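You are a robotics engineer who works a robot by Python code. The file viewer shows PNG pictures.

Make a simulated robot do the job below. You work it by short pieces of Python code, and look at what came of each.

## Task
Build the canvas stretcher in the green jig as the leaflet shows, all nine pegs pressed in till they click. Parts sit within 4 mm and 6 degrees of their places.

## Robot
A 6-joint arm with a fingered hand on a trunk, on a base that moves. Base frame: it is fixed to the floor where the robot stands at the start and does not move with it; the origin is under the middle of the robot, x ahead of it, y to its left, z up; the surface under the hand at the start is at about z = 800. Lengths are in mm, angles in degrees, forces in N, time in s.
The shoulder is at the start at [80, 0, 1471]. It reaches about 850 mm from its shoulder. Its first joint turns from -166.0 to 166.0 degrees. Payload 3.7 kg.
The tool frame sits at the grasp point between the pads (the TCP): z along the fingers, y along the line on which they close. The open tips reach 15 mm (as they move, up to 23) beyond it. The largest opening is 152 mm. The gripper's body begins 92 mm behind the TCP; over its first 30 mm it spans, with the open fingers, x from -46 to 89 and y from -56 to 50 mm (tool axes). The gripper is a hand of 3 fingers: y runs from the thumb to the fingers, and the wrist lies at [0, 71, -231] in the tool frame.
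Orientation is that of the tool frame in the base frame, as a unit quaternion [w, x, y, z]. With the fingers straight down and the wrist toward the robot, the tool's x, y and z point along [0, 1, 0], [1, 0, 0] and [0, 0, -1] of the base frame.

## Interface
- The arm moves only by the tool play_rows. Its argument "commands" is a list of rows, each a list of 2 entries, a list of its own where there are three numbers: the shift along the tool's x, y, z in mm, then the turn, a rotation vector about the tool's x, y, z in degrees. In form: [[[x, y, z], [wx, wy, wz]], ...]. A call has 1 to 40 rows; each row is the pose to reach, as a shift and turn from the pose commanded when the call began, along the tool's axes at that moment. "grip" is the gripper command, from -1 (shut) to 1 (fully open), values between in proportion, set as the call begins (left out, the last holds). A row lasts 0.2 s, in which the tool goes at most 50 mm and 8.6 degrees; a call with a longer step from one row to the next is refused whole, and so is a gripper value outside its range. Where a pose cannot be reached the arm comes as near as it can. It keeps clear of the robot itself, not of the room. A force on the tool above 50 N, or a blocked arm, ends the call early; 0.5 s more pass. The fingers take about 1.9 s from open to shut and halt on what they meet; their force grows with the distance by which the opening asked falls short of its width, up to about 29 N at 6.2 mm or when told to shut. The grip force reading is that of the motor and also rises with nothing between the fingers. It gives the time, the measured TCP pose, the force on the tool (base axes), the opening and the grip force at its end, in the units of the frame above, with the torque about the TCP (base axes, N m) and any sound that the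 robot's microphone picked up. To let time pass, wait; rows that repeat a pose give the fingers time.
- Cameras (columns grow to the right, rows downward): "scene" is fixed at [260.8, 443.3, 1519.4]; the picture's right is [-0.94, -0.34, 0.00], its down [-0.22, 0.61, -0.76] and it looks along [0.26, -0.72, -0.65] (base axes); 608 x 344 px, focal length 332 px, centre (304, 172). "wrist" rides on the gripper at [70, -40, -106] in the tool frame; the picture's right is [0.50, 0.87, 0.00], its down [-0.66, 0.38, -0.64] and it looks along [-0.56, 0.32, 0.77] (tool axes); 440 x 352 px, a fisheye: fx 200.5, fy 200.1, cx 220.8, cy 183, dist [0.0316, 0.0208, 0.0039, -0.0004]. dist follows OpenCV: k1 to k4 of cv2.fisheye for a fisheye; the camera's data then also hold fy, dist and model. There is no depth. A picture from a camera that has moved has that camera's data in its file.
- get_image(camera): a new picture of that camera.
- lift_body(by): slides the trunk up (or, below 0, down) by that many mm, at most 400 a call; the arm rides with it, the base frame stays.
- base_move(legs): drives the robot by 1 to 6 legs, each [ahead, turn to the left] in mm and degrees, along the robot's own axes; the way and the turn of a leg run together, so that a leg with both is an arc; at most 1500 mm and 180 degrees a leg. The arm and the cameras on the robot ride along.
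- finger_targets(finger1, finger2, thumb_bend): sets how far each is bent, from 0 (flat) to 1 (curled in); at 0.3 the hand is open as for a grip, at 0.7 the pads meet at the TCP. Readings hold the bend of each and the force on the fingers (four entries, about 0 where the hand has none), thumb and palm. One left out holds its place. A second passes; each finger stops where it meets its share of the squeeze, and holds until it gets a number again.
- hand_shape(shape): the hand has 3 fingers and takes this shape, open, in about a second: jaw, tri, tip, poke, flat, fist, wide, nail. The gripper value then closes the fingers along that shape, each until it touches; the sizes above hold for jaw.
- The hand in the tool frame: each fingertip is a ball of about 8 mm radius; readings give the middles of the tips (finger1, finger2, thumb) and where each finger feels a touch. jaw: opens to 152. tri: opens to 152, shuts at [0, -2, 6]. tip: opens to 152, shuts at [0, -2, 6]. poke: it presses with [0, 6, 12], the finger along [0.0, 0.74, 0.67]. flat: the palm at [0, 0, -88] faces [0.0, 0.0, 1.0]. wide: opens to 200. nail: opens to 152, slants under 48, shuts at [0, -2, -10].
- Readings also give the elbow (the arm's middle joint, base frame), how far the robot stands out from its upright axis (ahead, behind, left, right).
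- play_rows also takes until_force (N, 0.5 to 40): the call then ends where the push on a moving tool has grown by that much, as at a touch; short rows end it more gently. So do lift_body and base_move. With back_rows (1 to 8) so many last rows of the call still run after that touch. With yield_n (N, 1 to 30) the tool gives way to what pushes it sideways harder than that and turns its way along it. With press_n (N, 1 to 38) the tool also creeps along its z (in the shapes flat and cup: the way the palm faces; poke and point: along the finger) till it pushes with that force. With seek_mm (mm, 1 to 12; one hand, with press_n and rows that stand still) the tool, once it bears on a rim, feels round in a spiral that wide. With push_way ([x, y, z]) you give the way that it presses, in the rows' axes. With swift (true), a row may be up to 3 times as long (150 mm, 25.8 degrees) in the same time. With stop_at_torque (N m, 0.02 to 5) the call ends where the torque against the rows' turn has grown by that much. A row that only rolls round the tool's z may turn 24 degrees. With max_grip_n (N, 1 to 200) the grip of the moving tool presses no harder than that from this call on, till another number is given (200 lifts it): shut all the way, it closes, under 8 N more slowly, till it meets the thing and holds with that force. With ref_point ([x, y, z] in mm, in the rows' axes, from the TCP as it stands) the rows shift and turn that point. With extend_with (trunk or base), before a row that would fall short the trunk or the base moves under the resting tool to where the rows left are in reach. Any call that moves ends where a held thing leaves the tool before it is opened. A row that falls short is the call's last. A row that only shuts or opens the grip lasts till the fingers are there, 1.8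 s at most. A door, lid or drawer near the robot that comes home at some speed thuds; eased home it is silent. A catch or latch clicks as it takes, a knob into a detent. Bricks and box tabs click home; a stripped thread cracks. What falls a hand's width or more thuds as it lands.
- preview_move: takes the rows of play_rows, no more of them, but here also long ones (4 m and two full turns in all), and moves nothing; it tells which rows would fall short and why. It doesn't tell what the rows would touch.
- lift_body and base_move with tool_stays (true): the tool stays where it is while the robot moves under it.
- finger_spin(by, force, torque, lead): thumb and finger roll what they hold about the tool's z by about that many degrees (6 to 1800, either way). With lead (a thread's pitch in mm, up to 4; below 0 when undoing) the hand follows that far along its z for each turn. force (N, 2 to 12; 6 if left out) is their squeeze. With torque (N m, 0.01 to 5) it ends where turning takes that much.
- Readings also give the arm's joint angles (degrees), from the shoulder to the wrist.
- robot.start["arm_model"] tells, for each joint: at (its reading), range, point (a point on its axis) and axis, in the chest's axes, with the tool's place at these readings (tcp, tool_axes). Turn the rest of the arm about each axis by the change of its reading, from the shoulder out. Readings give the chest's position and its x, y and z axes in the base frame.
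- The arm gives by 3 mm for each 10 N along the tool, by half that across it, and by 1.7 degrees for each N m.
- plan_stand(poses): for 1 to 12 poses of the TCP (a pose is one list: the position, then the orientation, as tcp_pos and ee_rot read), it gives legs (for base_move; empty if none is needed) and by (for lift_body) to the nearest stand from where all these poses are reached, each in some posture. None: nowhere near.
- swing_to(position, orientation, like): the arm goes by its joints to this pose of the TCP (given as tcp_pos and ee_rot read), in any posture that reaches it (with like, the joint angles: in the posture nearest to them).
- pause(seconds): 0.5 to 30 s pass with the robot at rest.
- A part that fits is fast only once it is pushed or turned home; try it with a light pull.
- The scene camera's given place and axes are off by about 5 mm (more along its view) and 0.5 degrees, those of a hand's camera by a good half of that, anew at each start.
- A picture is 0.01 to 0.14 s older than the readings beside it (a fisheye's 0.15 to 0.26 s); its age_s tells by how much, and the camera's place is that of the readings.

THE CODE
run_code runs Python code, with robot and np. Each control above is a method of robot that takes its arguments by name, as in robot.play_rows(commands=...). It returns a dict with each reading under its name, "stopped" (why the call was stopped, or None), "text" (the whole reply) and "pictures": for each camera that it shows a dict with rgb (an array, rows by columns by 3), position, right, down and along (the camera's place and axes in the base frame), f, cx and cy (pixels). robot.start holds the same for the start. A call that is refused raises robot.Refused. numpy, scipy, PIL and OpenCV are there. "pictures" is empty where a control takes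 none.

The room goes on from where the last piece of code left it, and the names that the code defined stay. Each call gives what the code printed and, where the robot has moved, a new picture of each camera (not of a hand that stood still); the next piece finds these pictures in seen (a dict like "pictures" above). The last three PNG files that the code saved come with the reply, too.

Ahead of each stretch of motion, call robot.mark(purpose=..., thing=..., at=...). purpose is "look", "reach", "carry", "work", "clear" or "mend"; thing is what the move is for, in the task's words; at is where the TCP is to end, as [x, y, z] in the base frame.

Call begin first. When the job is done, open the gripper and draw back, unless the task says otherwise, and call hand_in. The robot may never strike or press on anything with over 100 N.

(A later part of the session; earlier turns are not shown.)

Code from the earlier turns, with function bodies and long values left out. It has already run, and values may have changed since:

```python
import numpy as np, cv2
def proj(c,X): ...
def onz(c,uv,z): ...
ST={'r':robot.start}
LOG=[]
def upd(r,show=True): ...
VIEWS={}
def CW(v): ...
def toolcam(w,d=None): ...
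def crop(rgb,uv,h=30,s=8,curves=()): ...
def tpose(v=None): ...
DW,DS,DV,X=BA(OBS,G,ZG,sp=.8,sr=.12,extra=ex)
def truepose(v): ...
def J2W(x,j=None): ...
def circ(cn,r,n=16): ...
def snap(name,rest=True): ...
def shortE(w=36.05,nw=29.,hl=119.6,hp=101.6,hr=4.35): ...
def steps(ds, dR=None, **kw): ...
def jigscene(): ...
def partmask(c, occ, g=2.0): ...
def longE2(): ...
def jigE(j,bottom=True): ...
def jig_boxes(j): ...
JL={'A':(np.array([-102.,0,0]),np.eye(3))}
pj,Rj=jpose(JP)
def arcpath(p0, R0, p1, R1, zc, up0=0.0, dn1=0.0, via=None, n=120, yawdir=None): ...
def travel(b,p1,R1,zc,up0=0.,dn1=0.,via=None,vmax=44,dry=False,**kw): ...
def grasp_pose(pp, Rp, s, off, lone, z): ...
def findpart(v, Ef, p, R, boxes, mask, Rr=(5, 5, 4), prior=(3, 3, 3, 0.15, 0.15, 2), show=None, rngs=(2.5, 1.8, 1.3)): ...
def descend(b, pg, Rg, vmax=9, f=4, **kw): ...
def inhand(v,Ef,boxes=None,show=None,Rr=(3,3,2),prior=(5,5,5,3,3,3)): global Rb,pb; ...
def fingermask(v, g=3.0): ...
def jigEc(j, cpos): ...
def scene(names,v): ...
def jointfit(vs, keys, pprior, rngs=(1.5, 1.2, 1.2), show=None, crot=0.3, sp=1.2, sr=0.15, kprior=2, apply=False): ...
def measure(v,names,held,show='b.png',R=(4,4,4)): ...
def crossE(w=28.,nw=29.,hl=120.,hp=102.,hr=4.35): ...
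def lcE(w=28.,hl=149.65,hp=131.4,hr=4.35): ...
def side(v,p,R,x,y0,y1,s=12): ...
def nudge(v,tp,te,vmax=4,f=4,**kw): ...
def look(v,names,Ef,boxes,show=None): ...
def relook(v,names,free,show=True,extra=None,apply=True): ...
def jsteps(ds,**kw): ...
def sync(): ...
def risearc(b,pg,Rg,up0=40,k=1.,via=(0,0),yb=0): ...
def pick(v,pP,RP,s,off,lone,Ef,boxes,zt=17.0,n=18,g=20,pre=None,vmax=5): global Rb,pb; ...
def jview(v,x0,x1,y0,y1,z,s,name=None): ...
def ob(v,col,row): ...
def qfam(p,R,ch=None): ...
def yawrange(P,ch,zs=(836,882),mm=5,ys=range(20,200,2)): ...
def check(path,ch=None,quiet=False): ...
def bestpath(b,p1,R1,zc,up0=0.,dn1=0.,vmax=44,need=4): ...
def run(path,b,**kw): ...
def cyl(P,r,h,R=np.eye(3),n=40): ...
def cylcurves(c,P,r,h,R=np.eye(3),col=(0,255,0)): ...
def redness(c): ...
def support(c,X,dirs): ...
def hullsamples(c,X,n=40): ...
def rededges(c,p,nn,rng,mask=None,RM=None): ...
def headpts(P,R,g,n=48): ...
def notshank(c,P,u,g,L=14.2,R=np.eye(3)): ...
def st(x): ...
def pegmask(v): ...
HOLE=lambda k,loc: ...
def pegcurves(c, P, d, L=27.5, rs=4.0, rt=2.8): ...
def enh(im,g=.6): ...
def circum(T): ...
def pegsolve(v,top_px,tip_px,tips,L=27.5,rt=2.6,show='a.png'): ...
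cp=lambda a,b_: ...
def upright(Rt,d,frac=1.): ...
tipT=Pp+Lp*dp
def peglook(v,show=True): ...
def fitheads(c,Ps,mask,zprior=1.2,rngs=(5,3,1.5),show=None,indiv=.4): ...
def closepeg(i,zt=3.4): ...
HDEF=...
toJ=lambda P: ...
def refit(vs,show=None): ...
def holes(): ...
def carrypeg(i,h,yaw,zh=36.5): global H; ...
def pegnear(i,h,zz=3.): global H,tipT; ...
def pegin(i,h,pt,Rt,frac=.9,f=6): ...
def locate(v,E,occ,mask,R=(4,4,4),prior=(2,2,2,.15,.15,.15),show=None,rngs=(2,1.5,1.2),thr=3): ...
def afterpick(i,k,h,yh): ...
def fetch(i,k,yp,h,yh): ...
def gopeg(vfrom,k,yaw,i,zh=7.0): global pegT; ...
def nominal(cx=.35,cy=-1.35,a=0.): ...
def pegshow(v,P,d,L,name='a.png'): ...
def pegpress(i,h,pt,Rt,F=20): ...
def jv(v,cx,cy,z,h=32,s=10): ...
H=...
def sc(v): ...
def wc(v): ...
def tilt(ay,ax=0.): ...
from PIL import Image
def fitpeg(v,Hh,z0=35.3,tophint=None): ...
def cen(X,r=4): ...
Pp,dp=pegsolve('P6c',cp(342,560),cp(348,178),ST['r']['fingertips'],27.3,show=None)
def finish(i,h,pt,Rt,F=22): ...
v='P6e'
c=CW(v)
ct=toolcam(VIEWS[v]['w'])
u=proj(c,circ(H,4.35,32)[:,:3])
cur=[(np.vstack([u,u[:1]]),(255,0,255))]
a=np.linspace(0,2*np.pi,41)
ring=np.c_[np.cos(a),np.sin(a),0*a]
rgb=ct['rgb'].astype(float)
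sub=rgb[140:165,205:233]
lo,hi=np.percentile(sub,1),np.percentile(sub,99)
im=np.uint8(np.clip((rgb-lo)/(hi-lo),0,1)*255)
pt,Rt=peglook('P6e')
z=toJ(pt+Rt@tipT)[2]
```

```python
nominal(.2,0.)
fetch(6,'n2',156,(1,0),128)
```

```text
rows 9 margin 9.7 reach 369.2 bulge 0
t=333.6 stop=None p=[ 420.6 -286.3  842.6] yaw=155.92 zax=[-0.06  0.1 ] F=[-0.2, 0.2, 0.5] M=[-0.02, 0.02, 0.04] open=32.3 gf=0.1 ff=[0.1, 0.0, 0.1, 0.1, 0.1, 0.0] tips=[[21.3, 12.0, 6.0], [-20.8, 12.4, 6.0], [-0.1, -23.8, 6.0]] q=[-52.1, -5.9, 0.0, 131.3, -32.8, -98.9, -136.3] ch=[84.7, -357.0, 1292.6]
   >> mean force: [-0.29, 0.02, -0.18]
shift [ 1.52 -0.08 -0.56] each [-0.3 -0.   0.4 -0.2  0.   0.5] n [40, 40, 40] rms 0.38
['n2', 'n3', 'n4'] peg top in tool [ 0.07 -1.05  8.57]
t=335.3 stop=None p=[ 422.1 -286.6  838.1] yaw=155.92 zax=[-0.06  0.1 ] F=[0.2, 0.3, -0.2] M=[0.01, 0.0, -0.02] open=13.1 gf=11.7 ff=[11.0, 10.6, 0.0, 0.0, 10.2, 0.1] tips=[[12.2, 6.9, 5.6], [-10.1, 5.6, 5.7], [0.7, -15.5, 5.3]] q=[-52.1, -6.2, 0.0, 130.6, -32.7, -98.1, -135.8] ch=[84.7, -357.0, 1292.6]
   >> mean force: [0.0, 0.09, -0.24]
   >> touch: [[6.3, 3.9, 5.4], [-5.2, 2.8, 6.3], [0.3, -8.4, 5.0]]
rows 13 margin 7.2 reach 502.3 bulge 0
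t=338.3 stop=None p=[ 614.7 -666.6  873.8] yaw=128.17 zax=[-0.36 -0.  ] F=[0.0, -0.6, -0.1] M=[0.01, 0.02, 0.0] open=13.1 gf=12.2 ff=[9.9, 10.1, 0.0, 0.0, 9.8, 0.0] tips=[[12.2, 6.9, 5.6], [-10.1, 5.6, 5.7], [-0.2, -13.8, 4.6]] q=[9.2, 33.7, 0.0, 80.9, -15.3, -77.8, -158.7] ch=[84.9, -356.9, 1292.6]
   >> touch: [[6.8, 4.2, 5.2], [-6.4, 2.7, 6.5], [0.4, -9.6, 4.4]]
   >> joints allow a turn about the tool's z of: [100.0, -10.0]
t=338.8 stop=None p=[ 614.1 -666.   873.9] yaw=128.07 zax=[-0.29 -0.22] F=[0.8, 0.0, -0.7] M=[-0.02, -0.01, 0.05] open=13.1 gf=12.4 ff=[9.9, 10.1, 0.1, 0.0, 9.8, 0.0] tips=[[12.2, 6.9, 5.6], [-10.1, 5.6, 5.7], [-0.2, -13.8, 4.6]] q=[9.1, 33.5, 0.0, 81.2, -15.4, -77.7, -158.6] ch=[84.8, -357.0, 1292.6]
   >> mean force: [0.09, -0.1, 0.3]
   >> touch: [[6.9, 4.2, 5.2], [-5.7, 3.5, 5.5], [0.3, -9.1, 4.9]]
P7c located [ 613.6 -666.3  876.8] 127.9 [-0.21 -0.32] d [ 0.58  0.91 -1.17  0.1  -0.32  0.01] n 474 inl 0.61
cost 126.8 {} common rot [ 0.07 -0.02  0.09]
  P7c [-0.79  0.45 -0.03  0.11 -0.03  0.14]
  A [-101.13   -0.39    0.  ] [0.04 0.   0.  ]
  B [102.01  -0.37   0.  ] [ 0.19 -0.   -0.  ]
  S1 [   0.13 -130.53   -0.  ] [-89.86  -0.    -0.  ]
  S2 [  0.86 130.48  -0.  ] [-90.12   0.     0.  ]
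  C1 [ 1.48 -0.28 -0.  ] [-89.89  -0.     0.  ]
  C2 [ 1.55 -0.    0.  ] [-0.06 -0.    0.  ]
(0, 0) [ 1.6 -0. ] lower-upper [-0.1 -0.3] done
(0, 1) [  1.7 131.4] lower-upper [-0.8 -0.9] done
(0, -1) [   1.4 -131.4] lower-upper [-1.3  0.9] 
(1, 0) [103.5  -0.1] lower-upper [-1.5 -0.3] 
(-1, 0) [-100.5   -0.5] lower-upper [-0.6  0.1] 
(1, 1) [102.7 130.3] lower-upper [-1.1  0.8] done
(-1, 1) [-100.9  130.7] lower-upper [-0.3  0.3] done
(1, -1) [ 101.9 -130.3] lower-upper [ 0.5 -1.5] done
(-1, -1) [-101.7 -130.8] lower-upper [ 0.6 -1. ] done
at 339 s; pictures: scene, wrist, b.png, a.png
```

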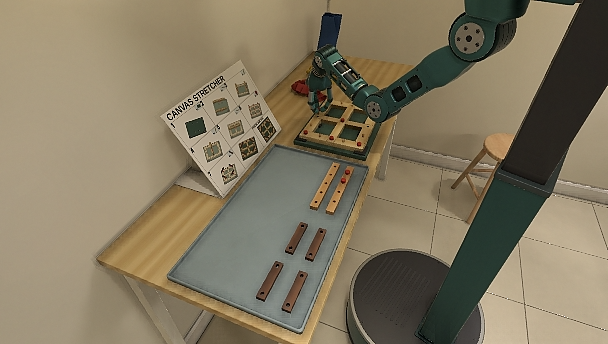

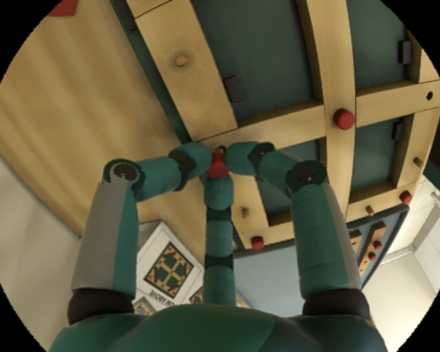

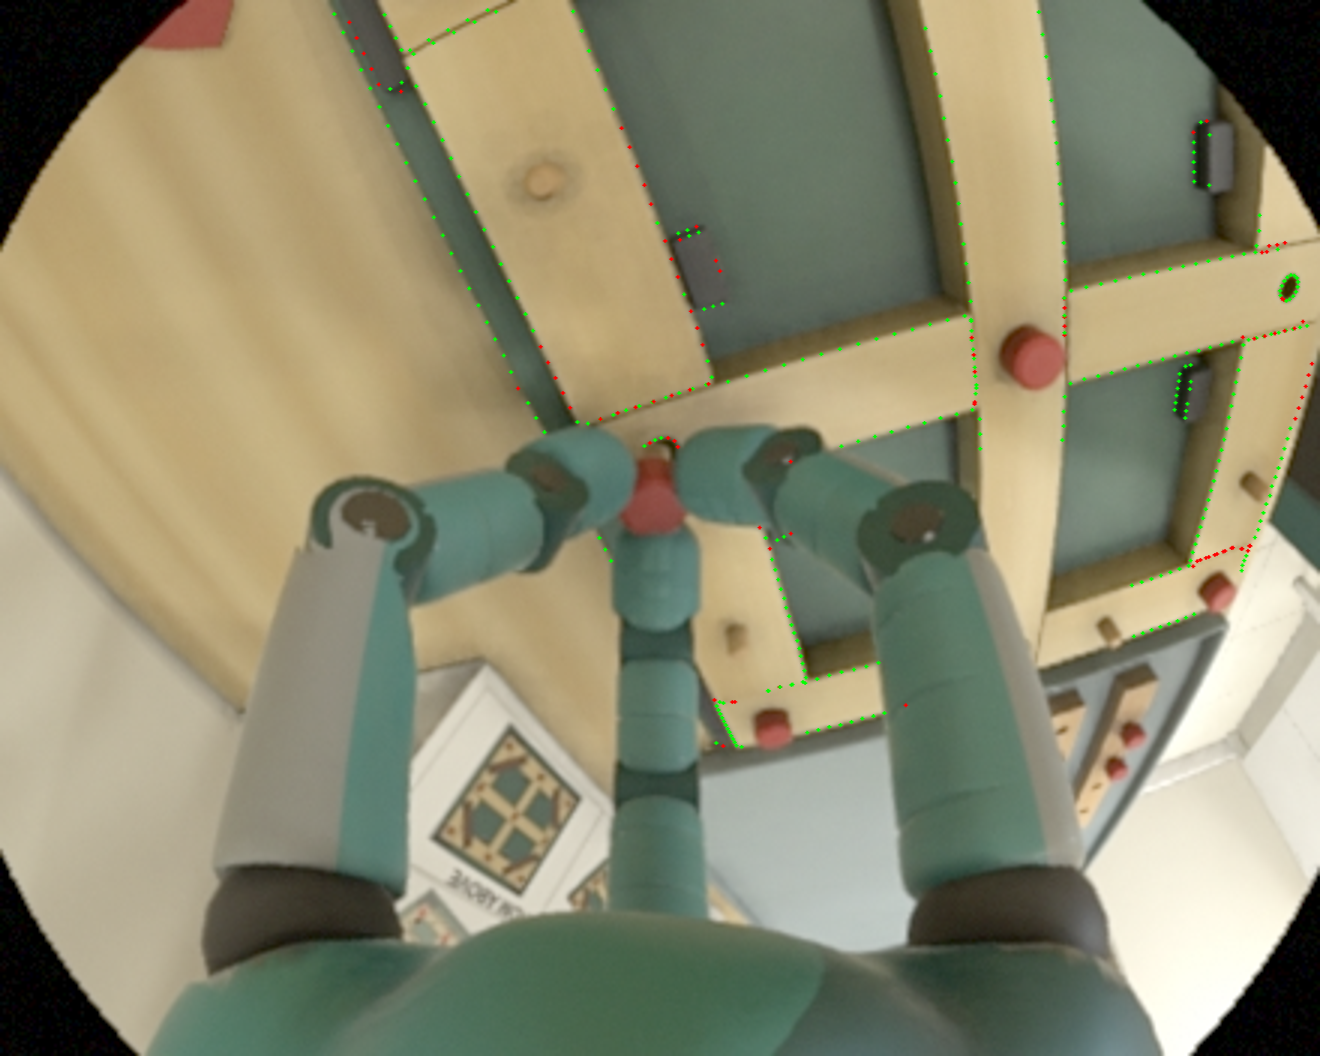

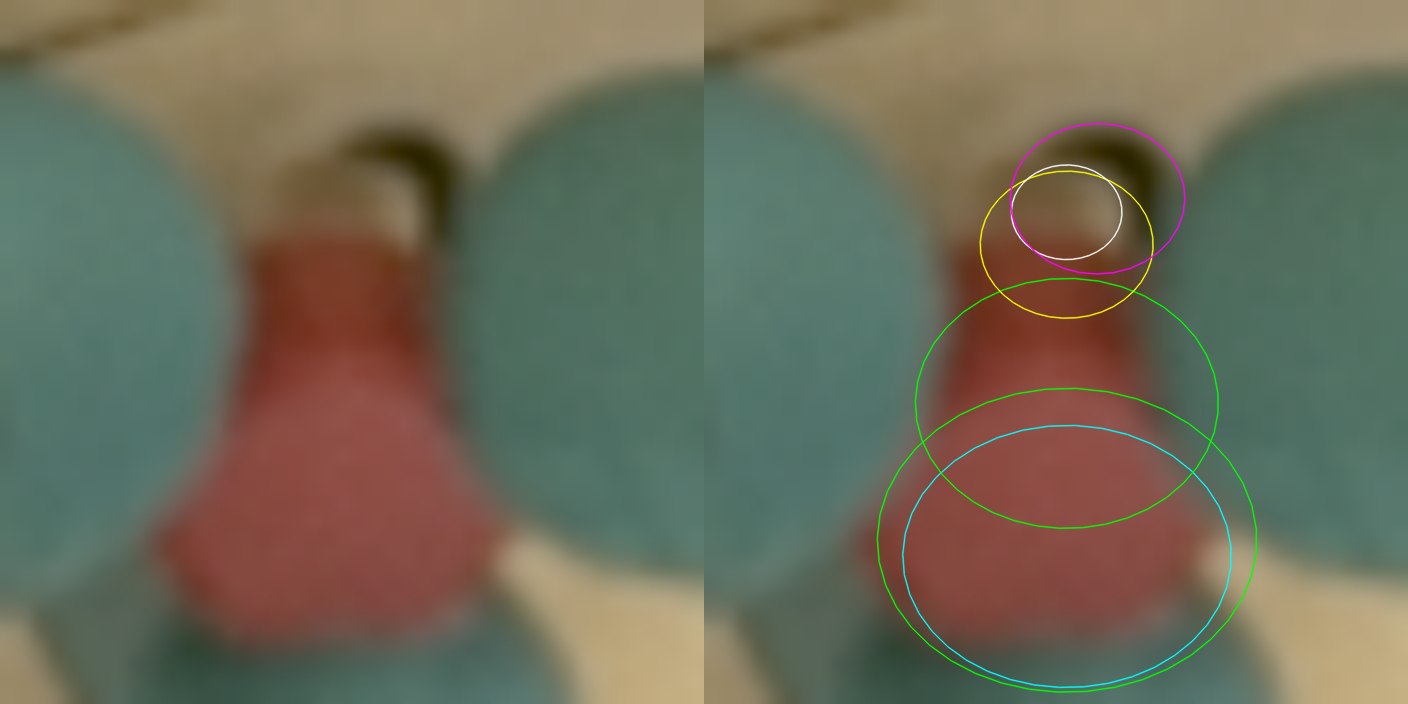

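```python
Pp,dp=pegsolve('P7c',cp(331,500),cp(338,160),ST['r']['fingertips'],27.3,show='b.png')
Image.fromarray(np.hstack([jv('P7c',105,-10,18),jv('M3',105,0,18)])).save('a.png')
```

```text
L 27.3 top [ 1.25 -1.49  3.14] tilt [-4.3  2.7] tip [-0.81 -0.22 30.33] res [ 0.3  0.   0.  -0.  -0.5 -0.9 -0.3  0.2]
at 339 s; pictures: b.png, a.png
```

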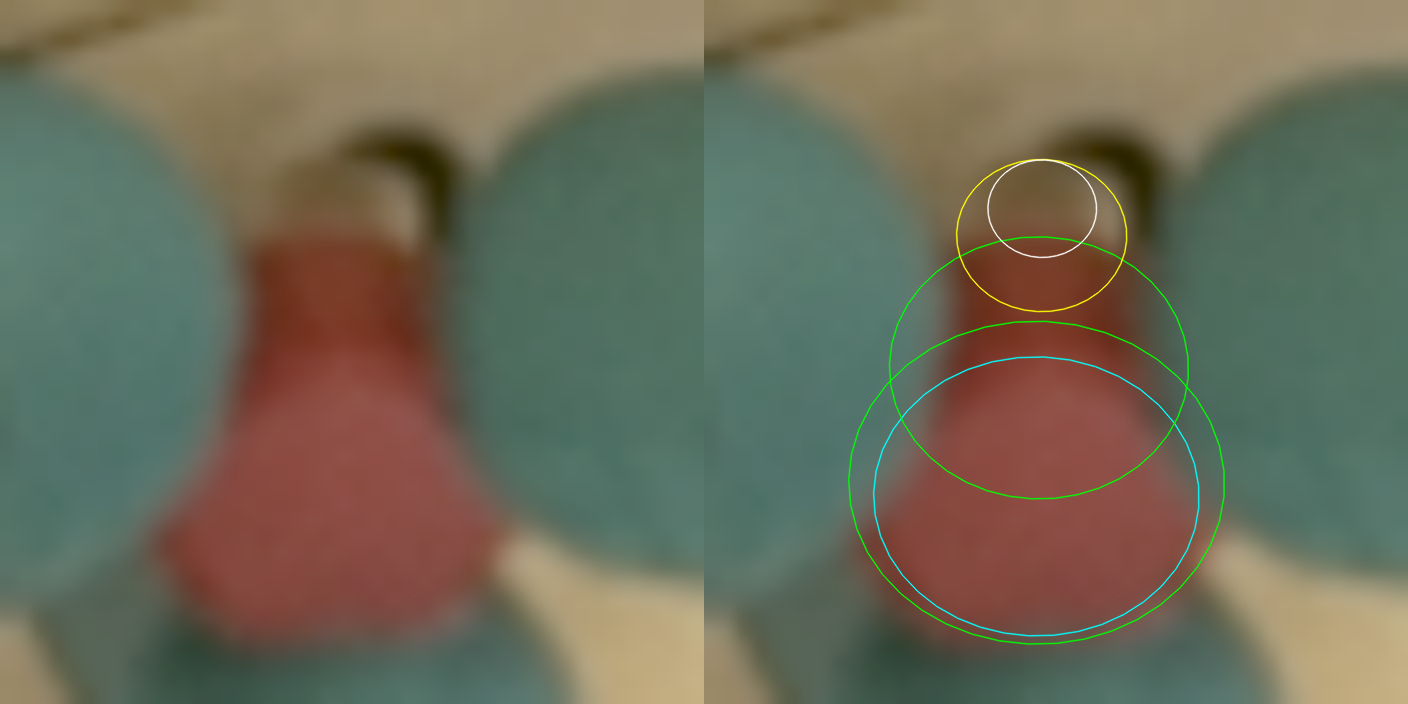

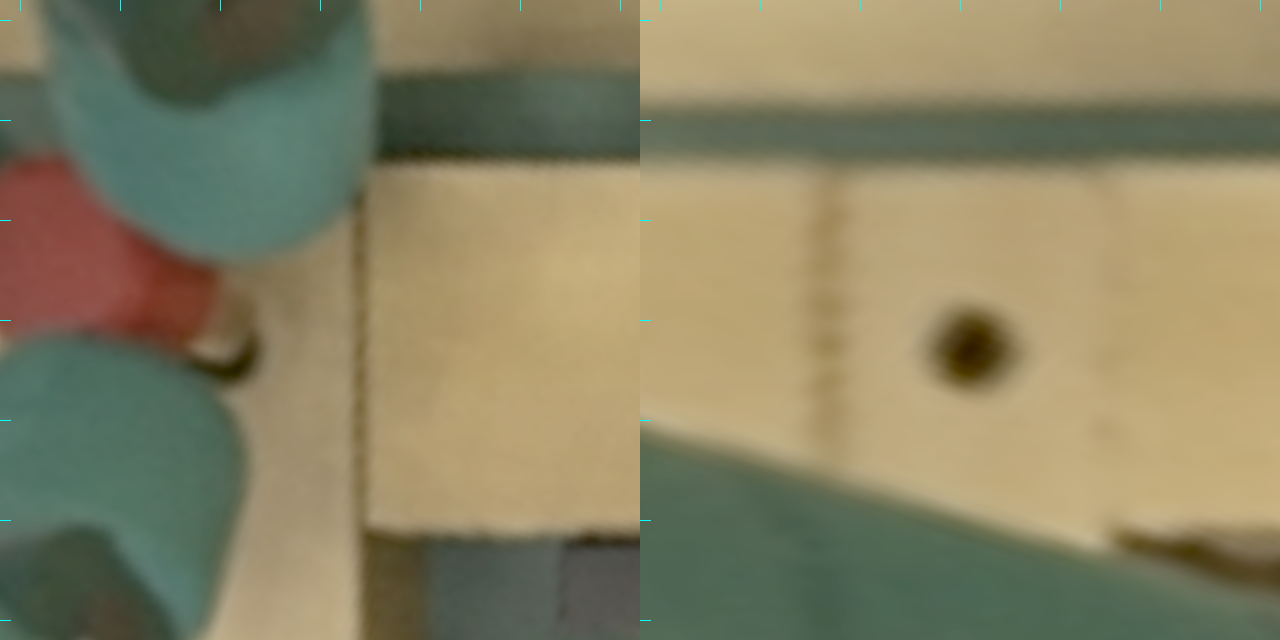

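```python
JL['C1']=(JL['C1'][0]+[-.3,0,0],JL['C1'][1]);JL['B']=(JL['B'][0]+[.25,0,0],JL['B'][1]);sync()
pt,Rt=pegnear(6,(1,0),zz=2.5)
```

```text
move [ 0.1  5.6 -3.2]
t=340.0 stop=None p=[ 613.6 -658.4  873.1] yaw=128.14 zax=[-1.19 -3.92] F=[-0.2, -0.2, -0.4] M=[-0.02, -0.01, -0.02] open=13.2 gf=12.3 ff=[10.3, 10.2, 0.1, 0.0, 9.9, 0.1] tips=[[12.6, 7.6, 5.8], [-10.1, 5.6, 5.7], [-0.2, -13.8, 4.6]] q=[6.5, 32.0, 0.0, 82.9, -20.0, -77.1, -157.6] ch=[84.8, -356.9, 1292.6]
   >> touch: [[6.7, 4.6, 4.8], [-6.1, 2.3, 6.3], [0.3, -9.3, 5.4]]
   >> joints allow a turn about the tool's z of: [100.0, -10.0]
   cam-derived [ 615.4 -657.4  874.2] 128.15 [-1.07 -3.89]
t=340.5 stop=None p=[ 613.6 -658.6  873.2] yaw=128.14 zax=[-1.19 -3.92] F=[-0.7, 0.1, -0.1] M=[-0.01, -0.03, -0.03] open=14.5 gf=11.7 ff=[10.6, 10.6, 0.0, 0.1, 10.8, 0.0] tips=[[12.6, 7.6, 5.8], [-10.1, 5.6, 5.7], [-0.2, -13.8, 4.6]] q=[6.5, 32.0, 0.0, 82.9, -20.0, -77.1, -157.6] ch=[84.7, -357.1, 1292.6]
   >> mean force: [0.06, -0.05, -0.32]
   >> touch: [[6.5, 4.0, 4.8], [-5.8, 3.4, 5.4], [0.7, -9.0, 4.8]]
P7d located [ 614.6 -659.4  874.1] 128.04 [-1.33 -4.01] d [-0.1  -1.27 -1.01  0.23  0.08  0.2 ] n 465 inl 0.75
tip in jig [103.43   1.24  22.24] hole [103.18  -0.08  18.  ]
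fingertips z [47.2, 46.0, 48.5]
at 340 s; pictures: scene, wrist, a.png
```

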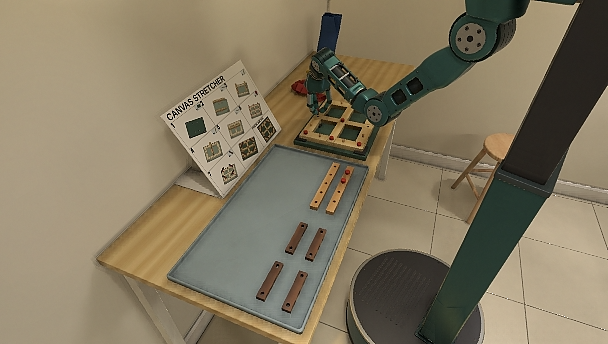

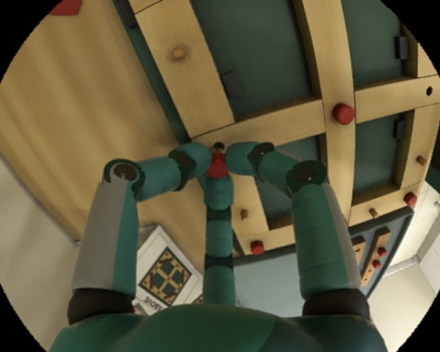

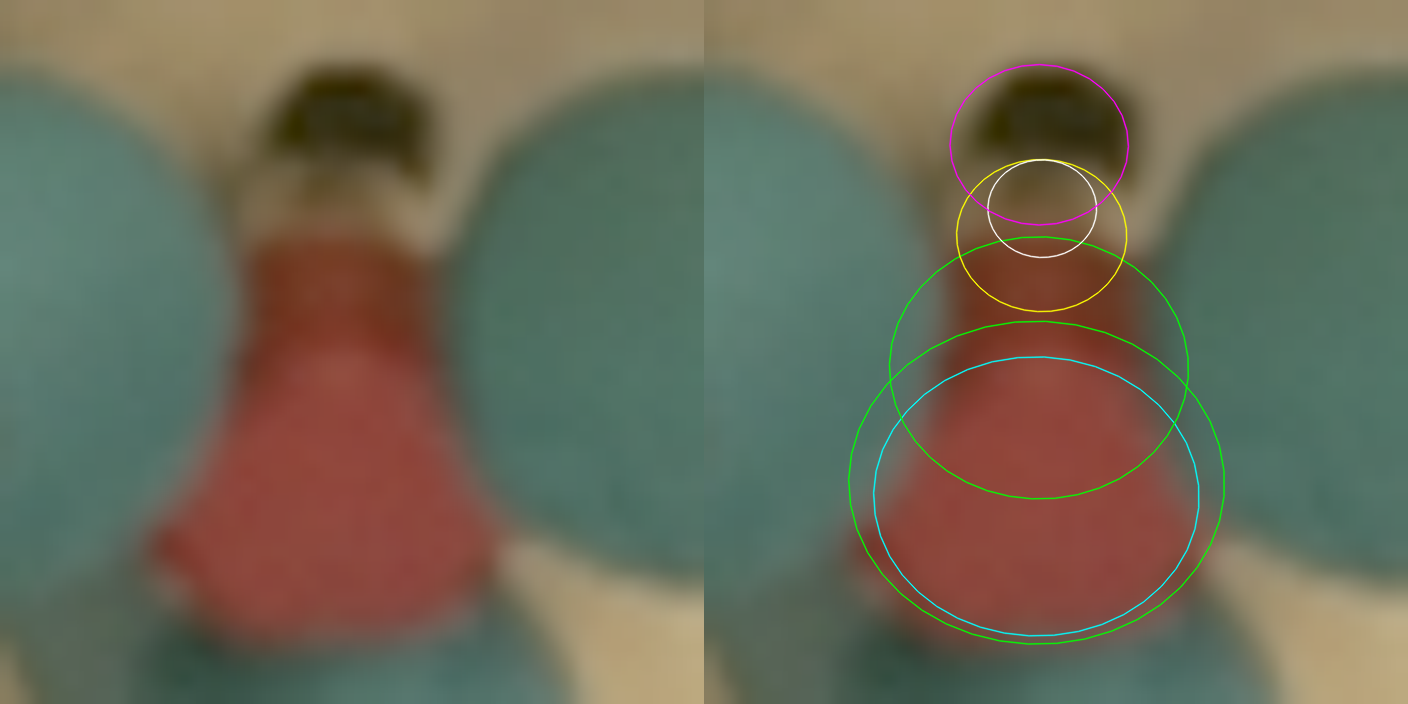

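```python
JL['C1']=(JL['C1'][0]+[-.55,0.1,0],JL['C1'][1]);sync();H=HOLE(*HDEF[(1,0)])
def finish(i,h,pt,Rt,F=22):
    pt,Rt=pegin(i,h,pt,Rt,frac=.7,f=7.5);z=toJ(pt+Rt@tipT)[2]
    if z<7.6: return pegpress(i,h,pt,Rt,F)
    print('not in the lower hole yet',z)
finish(6,(1,0),pt,Rt)
```

```text
t=342.8 stop=None p=[ 613.5 -659.6  856.4] yaw=128.19 zax=[-1.29 -4.33] F=[0.5, 0.5, 3.9] M=[0.01, 0.01, 0.01] open=14.4 gf=11.7 ff=[10.9, 10.5, 0.0, 0.0, 11.4, 0.1] tips=[[12.6, 7.6, 5.8], [-10.2, 6.2, 4.7], [-0.2, -13.8, 4.6]] q=[6.5, 31.1, 0.0, 80.6, -20.6, -74.1, -156.6] ch=[84.1, -357.4, 1292.5]
   >> touch: [[6.7, 4.7, 4.8], [-6.8, 2.7, 5.5], [0.2, -9.8, 4.7]]
   >> joints allow a turn about the tool's z of: [100.0, -10.0]
   cam-derived [ 613.5 -658.7  858. ] 128.12 [-1.25 -4.23]
t=343.3 stop=None p=[ 613.5 -659.7  856.4] yaw=128.19 zax=[-1.29 -4.33] F=[0.8, -0.2, 5.3] M=[-0.02, -0.01, 0.0] open=14.4 gf=12.7 ff=[10.8, 10.4, 0.0, 0.0, 11.3, 0.1] tips=[[12.6, 7.6, 5.8], [-10.2, 6.2, 4.7], [-0.2, -13.8, 4.6]] q=[6.5, 31.1, 0.0, 80.6, -20.6, -74.1, -156.6] ch=[84.2, -357.5, 1292.5]
   >> mean force: [0.32, -0.1, 4.42]
   >> touch: [[7.4, 3.9, 5.4], [-6.6, 3.1, 6.5], [0.0, -8.2, 4.9]]
P7e located [ 613.4 -659.4  857.6] 128.09 [-1.41 -4.35] d [-0.29 -0.45 -0.08  0.18  0.05  0.09] n 396 inl 0.66
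tip in jig [102.23   1.01   5.75] hole [102.63   0.02  18.  ]
fingertips z [30.7, 30.4, 32.0]
t=348.1 stop=None p=[ 612.2 -660.9  861.7] yaw=128.17 zax=[ 0.51 -0.43] F=[-4.6, 5.0, 19.7] M=[-0.03, -0.01, 0.0] open=1.7 gf=29.6 ff=[0.0, 0.1, 0.0, 0.1, 0.0, 0.0] tips=[[5.9, 4.0, 6.1], [-5.7, 3.0, 6.1], [-0.1, -3.9, 3.4]] q=[8.9, 32.0, 0.0, 80.5, -15.4, -74.9, -157.6] ch=[80.0, -354.1, 1292.1]
   >> joints allow a turn about the tool's z of: [100.0, -10.0]
   >> heard: snap
P7f located [ 611.6 -659.8  862.7] 128.18 [ 0.75 -0.25] d [ 1.43  0.3  -0.22 -0.1  -0.05 -0.08] n 381 inl 0.65
heard snap tcp in jig [100.38   2.58  41.11] force [-4.4, 3.81, 18.78]
at 349 s; pictures: scene, wrist, a.png
```

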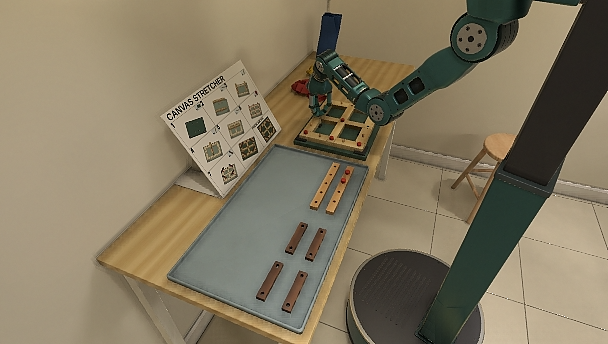

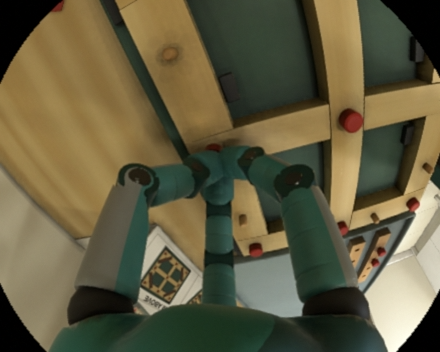

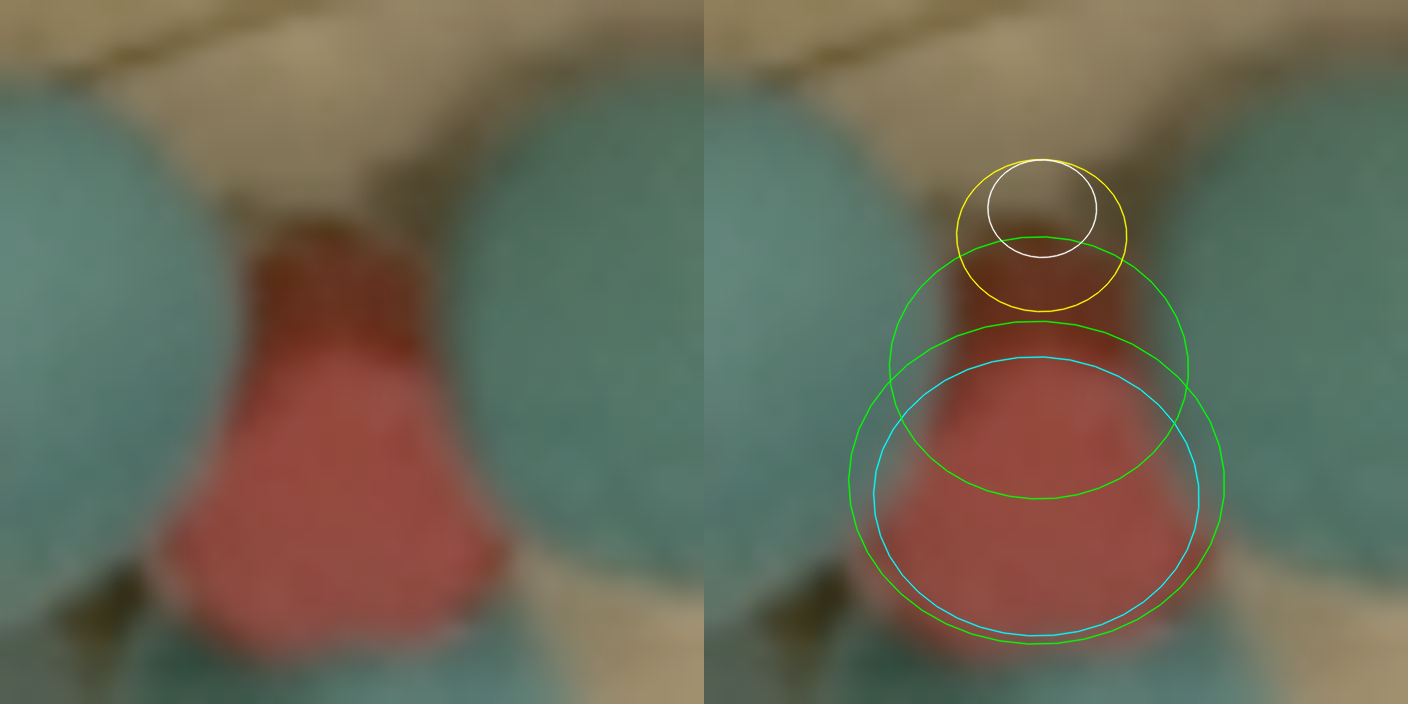

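```python
robot.mark(purpose='clear',thing='seventh red peg',at=[float(x) for x in J2W([102,0,56])])
r=upd(robot.play_rows(commands=[[[0,0,-10],[0,0,0]],[[0,0,-24],[0,0,0]]]))
v='P7f';snap(v,rest=False);DV[v]=np.zeros(6);print(toJ(tpose(v)[0]))
nominal(.2,0.)
fetch(7,'n3',150,(0,-1),112)
```

```text
t=349.7 stop=stopped in row 2: the held thing left the tool; the commanded pose is now the measured one p=[ 611.9 -662.2  873.5] yaw=128.07 zax=[0.11 0.04] F=[0.8, -0.3, 0.2] M=[-0.02, -0.04, 0.03] open=1.7 gf=29.2 ff=[0.0, 0.0, 0.1, 0.0, 0.0, 0.1] tips=[[5.9, 3.5, 4.3], [-5.7, 2.3, 6.4], [-0.1, -4.8, 2.4]] q=[9.0, 32.8, 0.0, 82.6, -15.1, -78.1, -158.5] ch=[84.1, -358.3, 1292.4]
   >> joints allow a turn about the tool's z of: [100.0, -10.0]
   >> stopped in row 2: the held thing left the tool; the commanded pose is now the measured one
[101.27924882  -0.41088343  52.74300065]
rows 12 margin 8.4 reach 494.5 bulge 0
t=353.0 stop=None p=[ 420.8 -330.4  840.9] yaw=150.00 zax=[ 0.17 -0.3 ] F=[0.6, 0.1, 0.5] M=[0.01, 0.02, 0.0] open=30.5 gf=0.1 ff=[0.1, 0.0, 0.0, 0.1, 0.0, 0.0] tips=[[21.3, 11.7, 6.4], [-20.4, 12.6, 5.9], [0.2, -24.2, 6.7]] q=[-43.7, -8.5, 0.0, 133.5, -32.0, -97.3, -138.0] ch=[83.6, -358.1, 1292.4]
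   >> mean force: [-0.1, -0.01, -0.02]
shift [ 1.24 -0.7  -0.09] each [ 0.1  0.  -0.1 -0. ] n [40, 40] rms 0.35
['n3', 'n4'] peg top in tool [1.71 0.31 7.23]
t=354.7 stop=None p=[ 419.9 -332.7  839.1] yaw=150.10 zax=[ 0.33 -0.34] F=[1.0, -0.3, 0.4] M=[-0.04, -0.03, 0.0] open=11.0 gf=11.9 ff=[11.3, 9.8, 0.1, 0.1, 11.4, 0.1] tips=[[13.1, 7.1, 6.2], [-12.0, 7.1, 5.4], [-0.4, -11.5, 5.9]] q=[-43.7, -9.0, 0.0, 133.3, -32.0, -96.7, -137.6] ch=[83.7, -358.1, 1292.4]
   >> mean force: [0.69, -0.62, -0.26]
   >> touch: [[7.9, 5.6, 5.7], [-7.8, 5.8, 5.3], [0.6, -6.1, 5.5]]
rows 14 margin 4.6 reach 502.0 bulge 0
t=358.0 stop=None p=[ 505.9 -788.7  872.6] yaw=112.15 zax=[-0.36  0.05] F=[0.5, 0.0, 0.3] M=[0.01, -0.02, 0.0] open=11.0 gf=12.1 ff=[11.8, 10.6, 0.0, 0.0, 10.7, 0.1] tips=[[11.5, 7.7, 5.9], [-12.0, 7.1, 5.4], [-0.4, -11.5, 5.9]] q=[27.1, 32.8, 0.0, 81.9, -14.0, -77.3, -160.4] ch=[83.2, -356.9, 1291.3]
   >> touch: [[6.1, 4.2, 4.9], [-6.6, 5.8, 5.5], [0.1, -5.9, 6.2]]
   >> joints allow a turn about the tool's z of: [100.0, -10.0]
t=358.5 stop=None p=[ 506.2 -788.3  872.5] yaw=112.15 zax=[-0.34 -0.07] F=[-0.2, 0.5, 0.4] M=[-0.02, 0.01, 0.0] open=11.0 gf=12.5 ff=[11.9, 10.6, 0.0, 0.0, 10.6, 0.1] tips=[[11.5, 7.7, 5.9], [-12.0, 7.1, 5.4], [-0.4, -11.5, 5.9]] q=[27.0, 32.8, 0.0, 82.0, -14.1, -77.2, -160.3] ch=[83.3, -357.0, 1291.3]
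   >> mean force: [-0.09, -0.06, -0.06]
   >> touch: [[7.7, 5.0, 4.9], [-6.7, 6.2, 4.9], [0.3, -5.8, 6.5]]
P8c located [ 504.8 -787.8  873.6] 111.93 [ 0.01 -0.11] d [ 2.88 -0.49  0.08 -0.04 -0.22 -0.03] n 549 inl 0.70
cost 139.6 {} common rot [ 0.01 -0.08  0.09]
  P8c [ 1.94 -0.8  -0.    0.01 -0.14  0.14]
  A [-101.47   -0.97    0.  ] [ 0.08 -0.   -0.  ]
  B [102.26  -0.78   0.  ] [-0.17 -0.   -0.  ]
  S1 [   0.71 -132.24   -0.  ] [-90.07   0.    -0.  ]
  S2 [  0.85 130.13   0.  ] [-90.14  -0.     0.  ]
  C1 [ 1.11 -1.62 -0.  ] [-90.03  -0.     0.  ]
  C2 [ 0.72 -0.88  0.  ] [-0.29  0.   -0.  ]
(0, 0) [ 0.7 -0.9] lower-upper [ 0.4 -0.7] done
(0, 1) [  1.4 130.5] lower-upper [-0.5 -0.4] done
(0, -1) [   0.1 -132.3] lower-upper [0.7 0. ] 
(1, 0) [103.1  -1.7] lower-upper [-0.9  0.9] done
(-1, 0) [-100.9   -1.6] lower-upper [-0.6  0.6] 
(1, 1) [102.7 129.9] lower-upper [-0.   0.7] done
(-1, 1) [-100.9  130.4] lower-upper [-0.7  0.1] done
(1, -1) [ 102.5 -132.4] lower-upper [-0.6  0.2] done
(-1, -1) [-101.1 -132.1] lower-upper [-0.2 -0.3] done
at 358 s; pictures: scene, wrist, b.png, a.png
```

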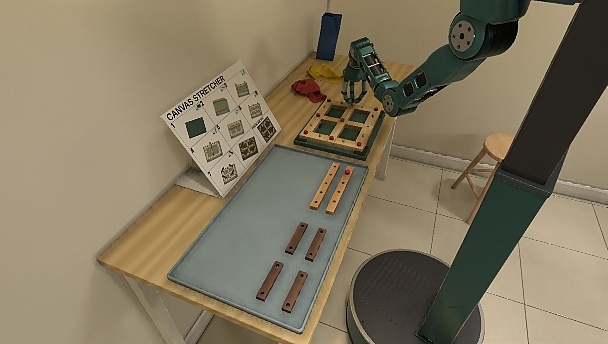

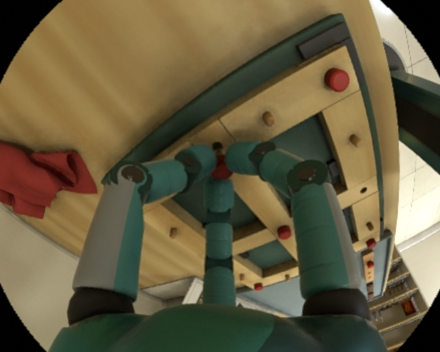

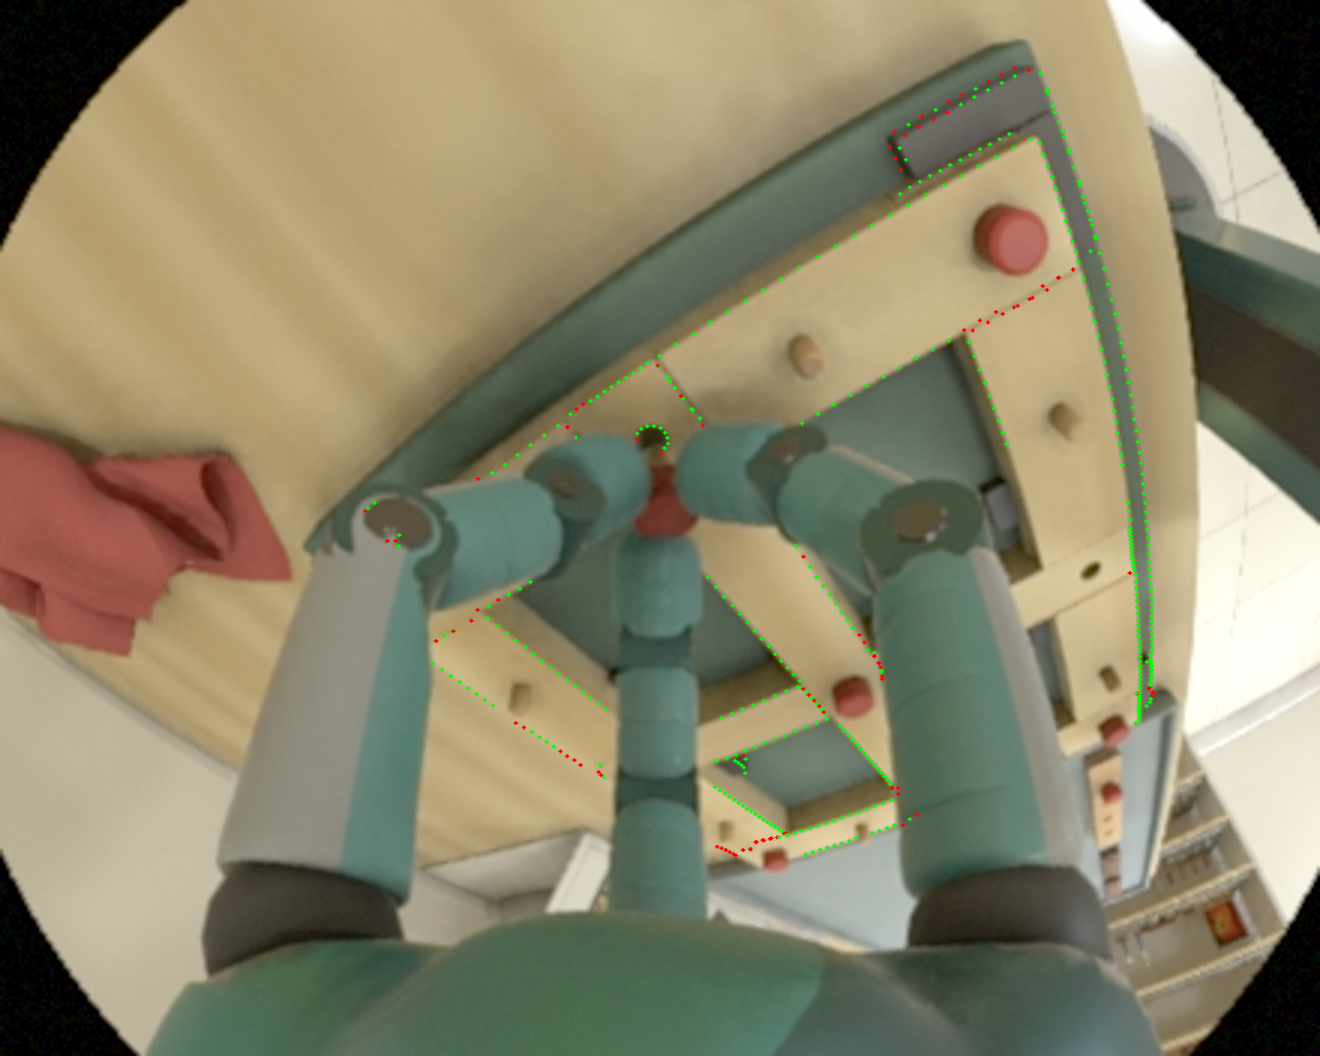

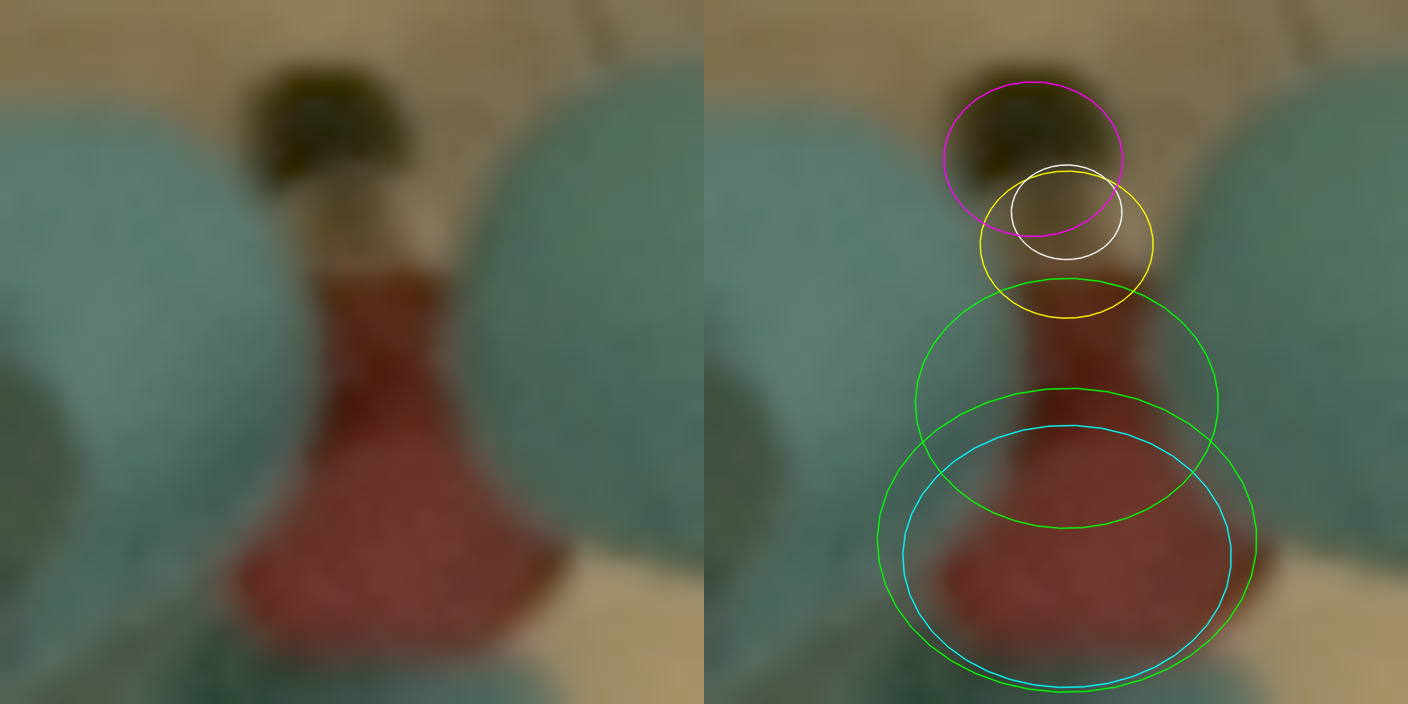

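```python
Pp,dp=pegsolve('P8c',cp(398,540),cp(364,168),ST['r']['fingertips'],27.3,show='b.png')
Hm=onz(CW('P8c'),cp(327,144),839.6);dH=Rj.T@(Hm-HOLE(*HDEF[(0,-1)]));print(dH)
JL['C2']=(JL['C2'][0]+[dH[0],dH[1],0],JL['C2'][1]);JL['S1']=(JL['S1'][0]+[dH[0]*.8,dH[1]*.8,0],JL['S1'][1]);sync()
pt,Rt=pegnear(7,(0,-1),zz=2.5)
```

```text
L 27.3 top [0.29 2.11 3.95] tilt [-2.6 -1.7] tip [-0.94  1.27 31.21] res [-0.2  0.  -0.  -0.   0.4  0.6 -0.2 -0.1]
[-0.30395746  0.08144648 -0.01002253]
move [ 1.3 -3.4 -0.1]
t=359.4 stop=None p=[ 505.8 -793.7  873.8] yaw=112.12 zax=[-2.69  0.64] F=[-0.4, 0.8, 0.2] M=[0.02, 0.0, 0.01] open=11.0 gf=12.6 ff=[11.9, 10.6, 0.1, 0.0, 10.6, 0.1] tips=[[11.5, 7.7, 5.9], [-12.0, 7.1, 5.4], [-0.4, -11.5, 5.9]] q=[26.6, 35.0, 0.0, 78.4, -15.2, -78.0, -160.7] ch=[83.1, -356.8, 1291.3]
   >> touch: [[7.3, 5.7, 5.6], [-7.1, 5.9, 4.9], [0.4, -5.3, 5.1]]
   >> joints allow a turn about the tool's z of: [90.0, -10.0]
   cam-derived [ 508.2 -791.7  874.2] 112.13 [-2.64  0.68]
t=359.9 stop=None p=[ 505.8 -793.8  873.5] yaw=112.12 zax=[-2.69  0.64] F=[-0.2, -0.3, 0.2] M=[0.0, 0.01, -0.01] open=11.0 gf=12.1 ff=[11.9, 10.7, 0.1, 0.0, 10.6, 0.0] tips=[[11.5, 7.7, 5.9], [-12.0, 7.1, 5.4], [-0.4, -11.5, 5.9]] q=[26.6, 35.0, 0.0, 78.5, -15.2, -78.0, -160.7] ch=[83.2, -356.9, 1291.3]
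   >> mean force: [0.06, -0.25, 0.05]
   >> touch: [[6.9, 4.4, 5.2], [-7.5, 5.4, 4.6], [0.7, -6.1, 5.9]]
P8d located [ 505.9 -792.   874.2] 111.91 [-2.52  0.64] d [ 2.22 -1.17 -1.13 -0.04 -0.23  0.08] n 478 inl 0.76
tip in jig [  -0.63 -132.26   21.38] hole [  -0.25 -132.2    18.  ]
fingertips z [47.3, 46.9, 46.3]
at 360 s; pictures: scene, wrist, b.png, a.png
```

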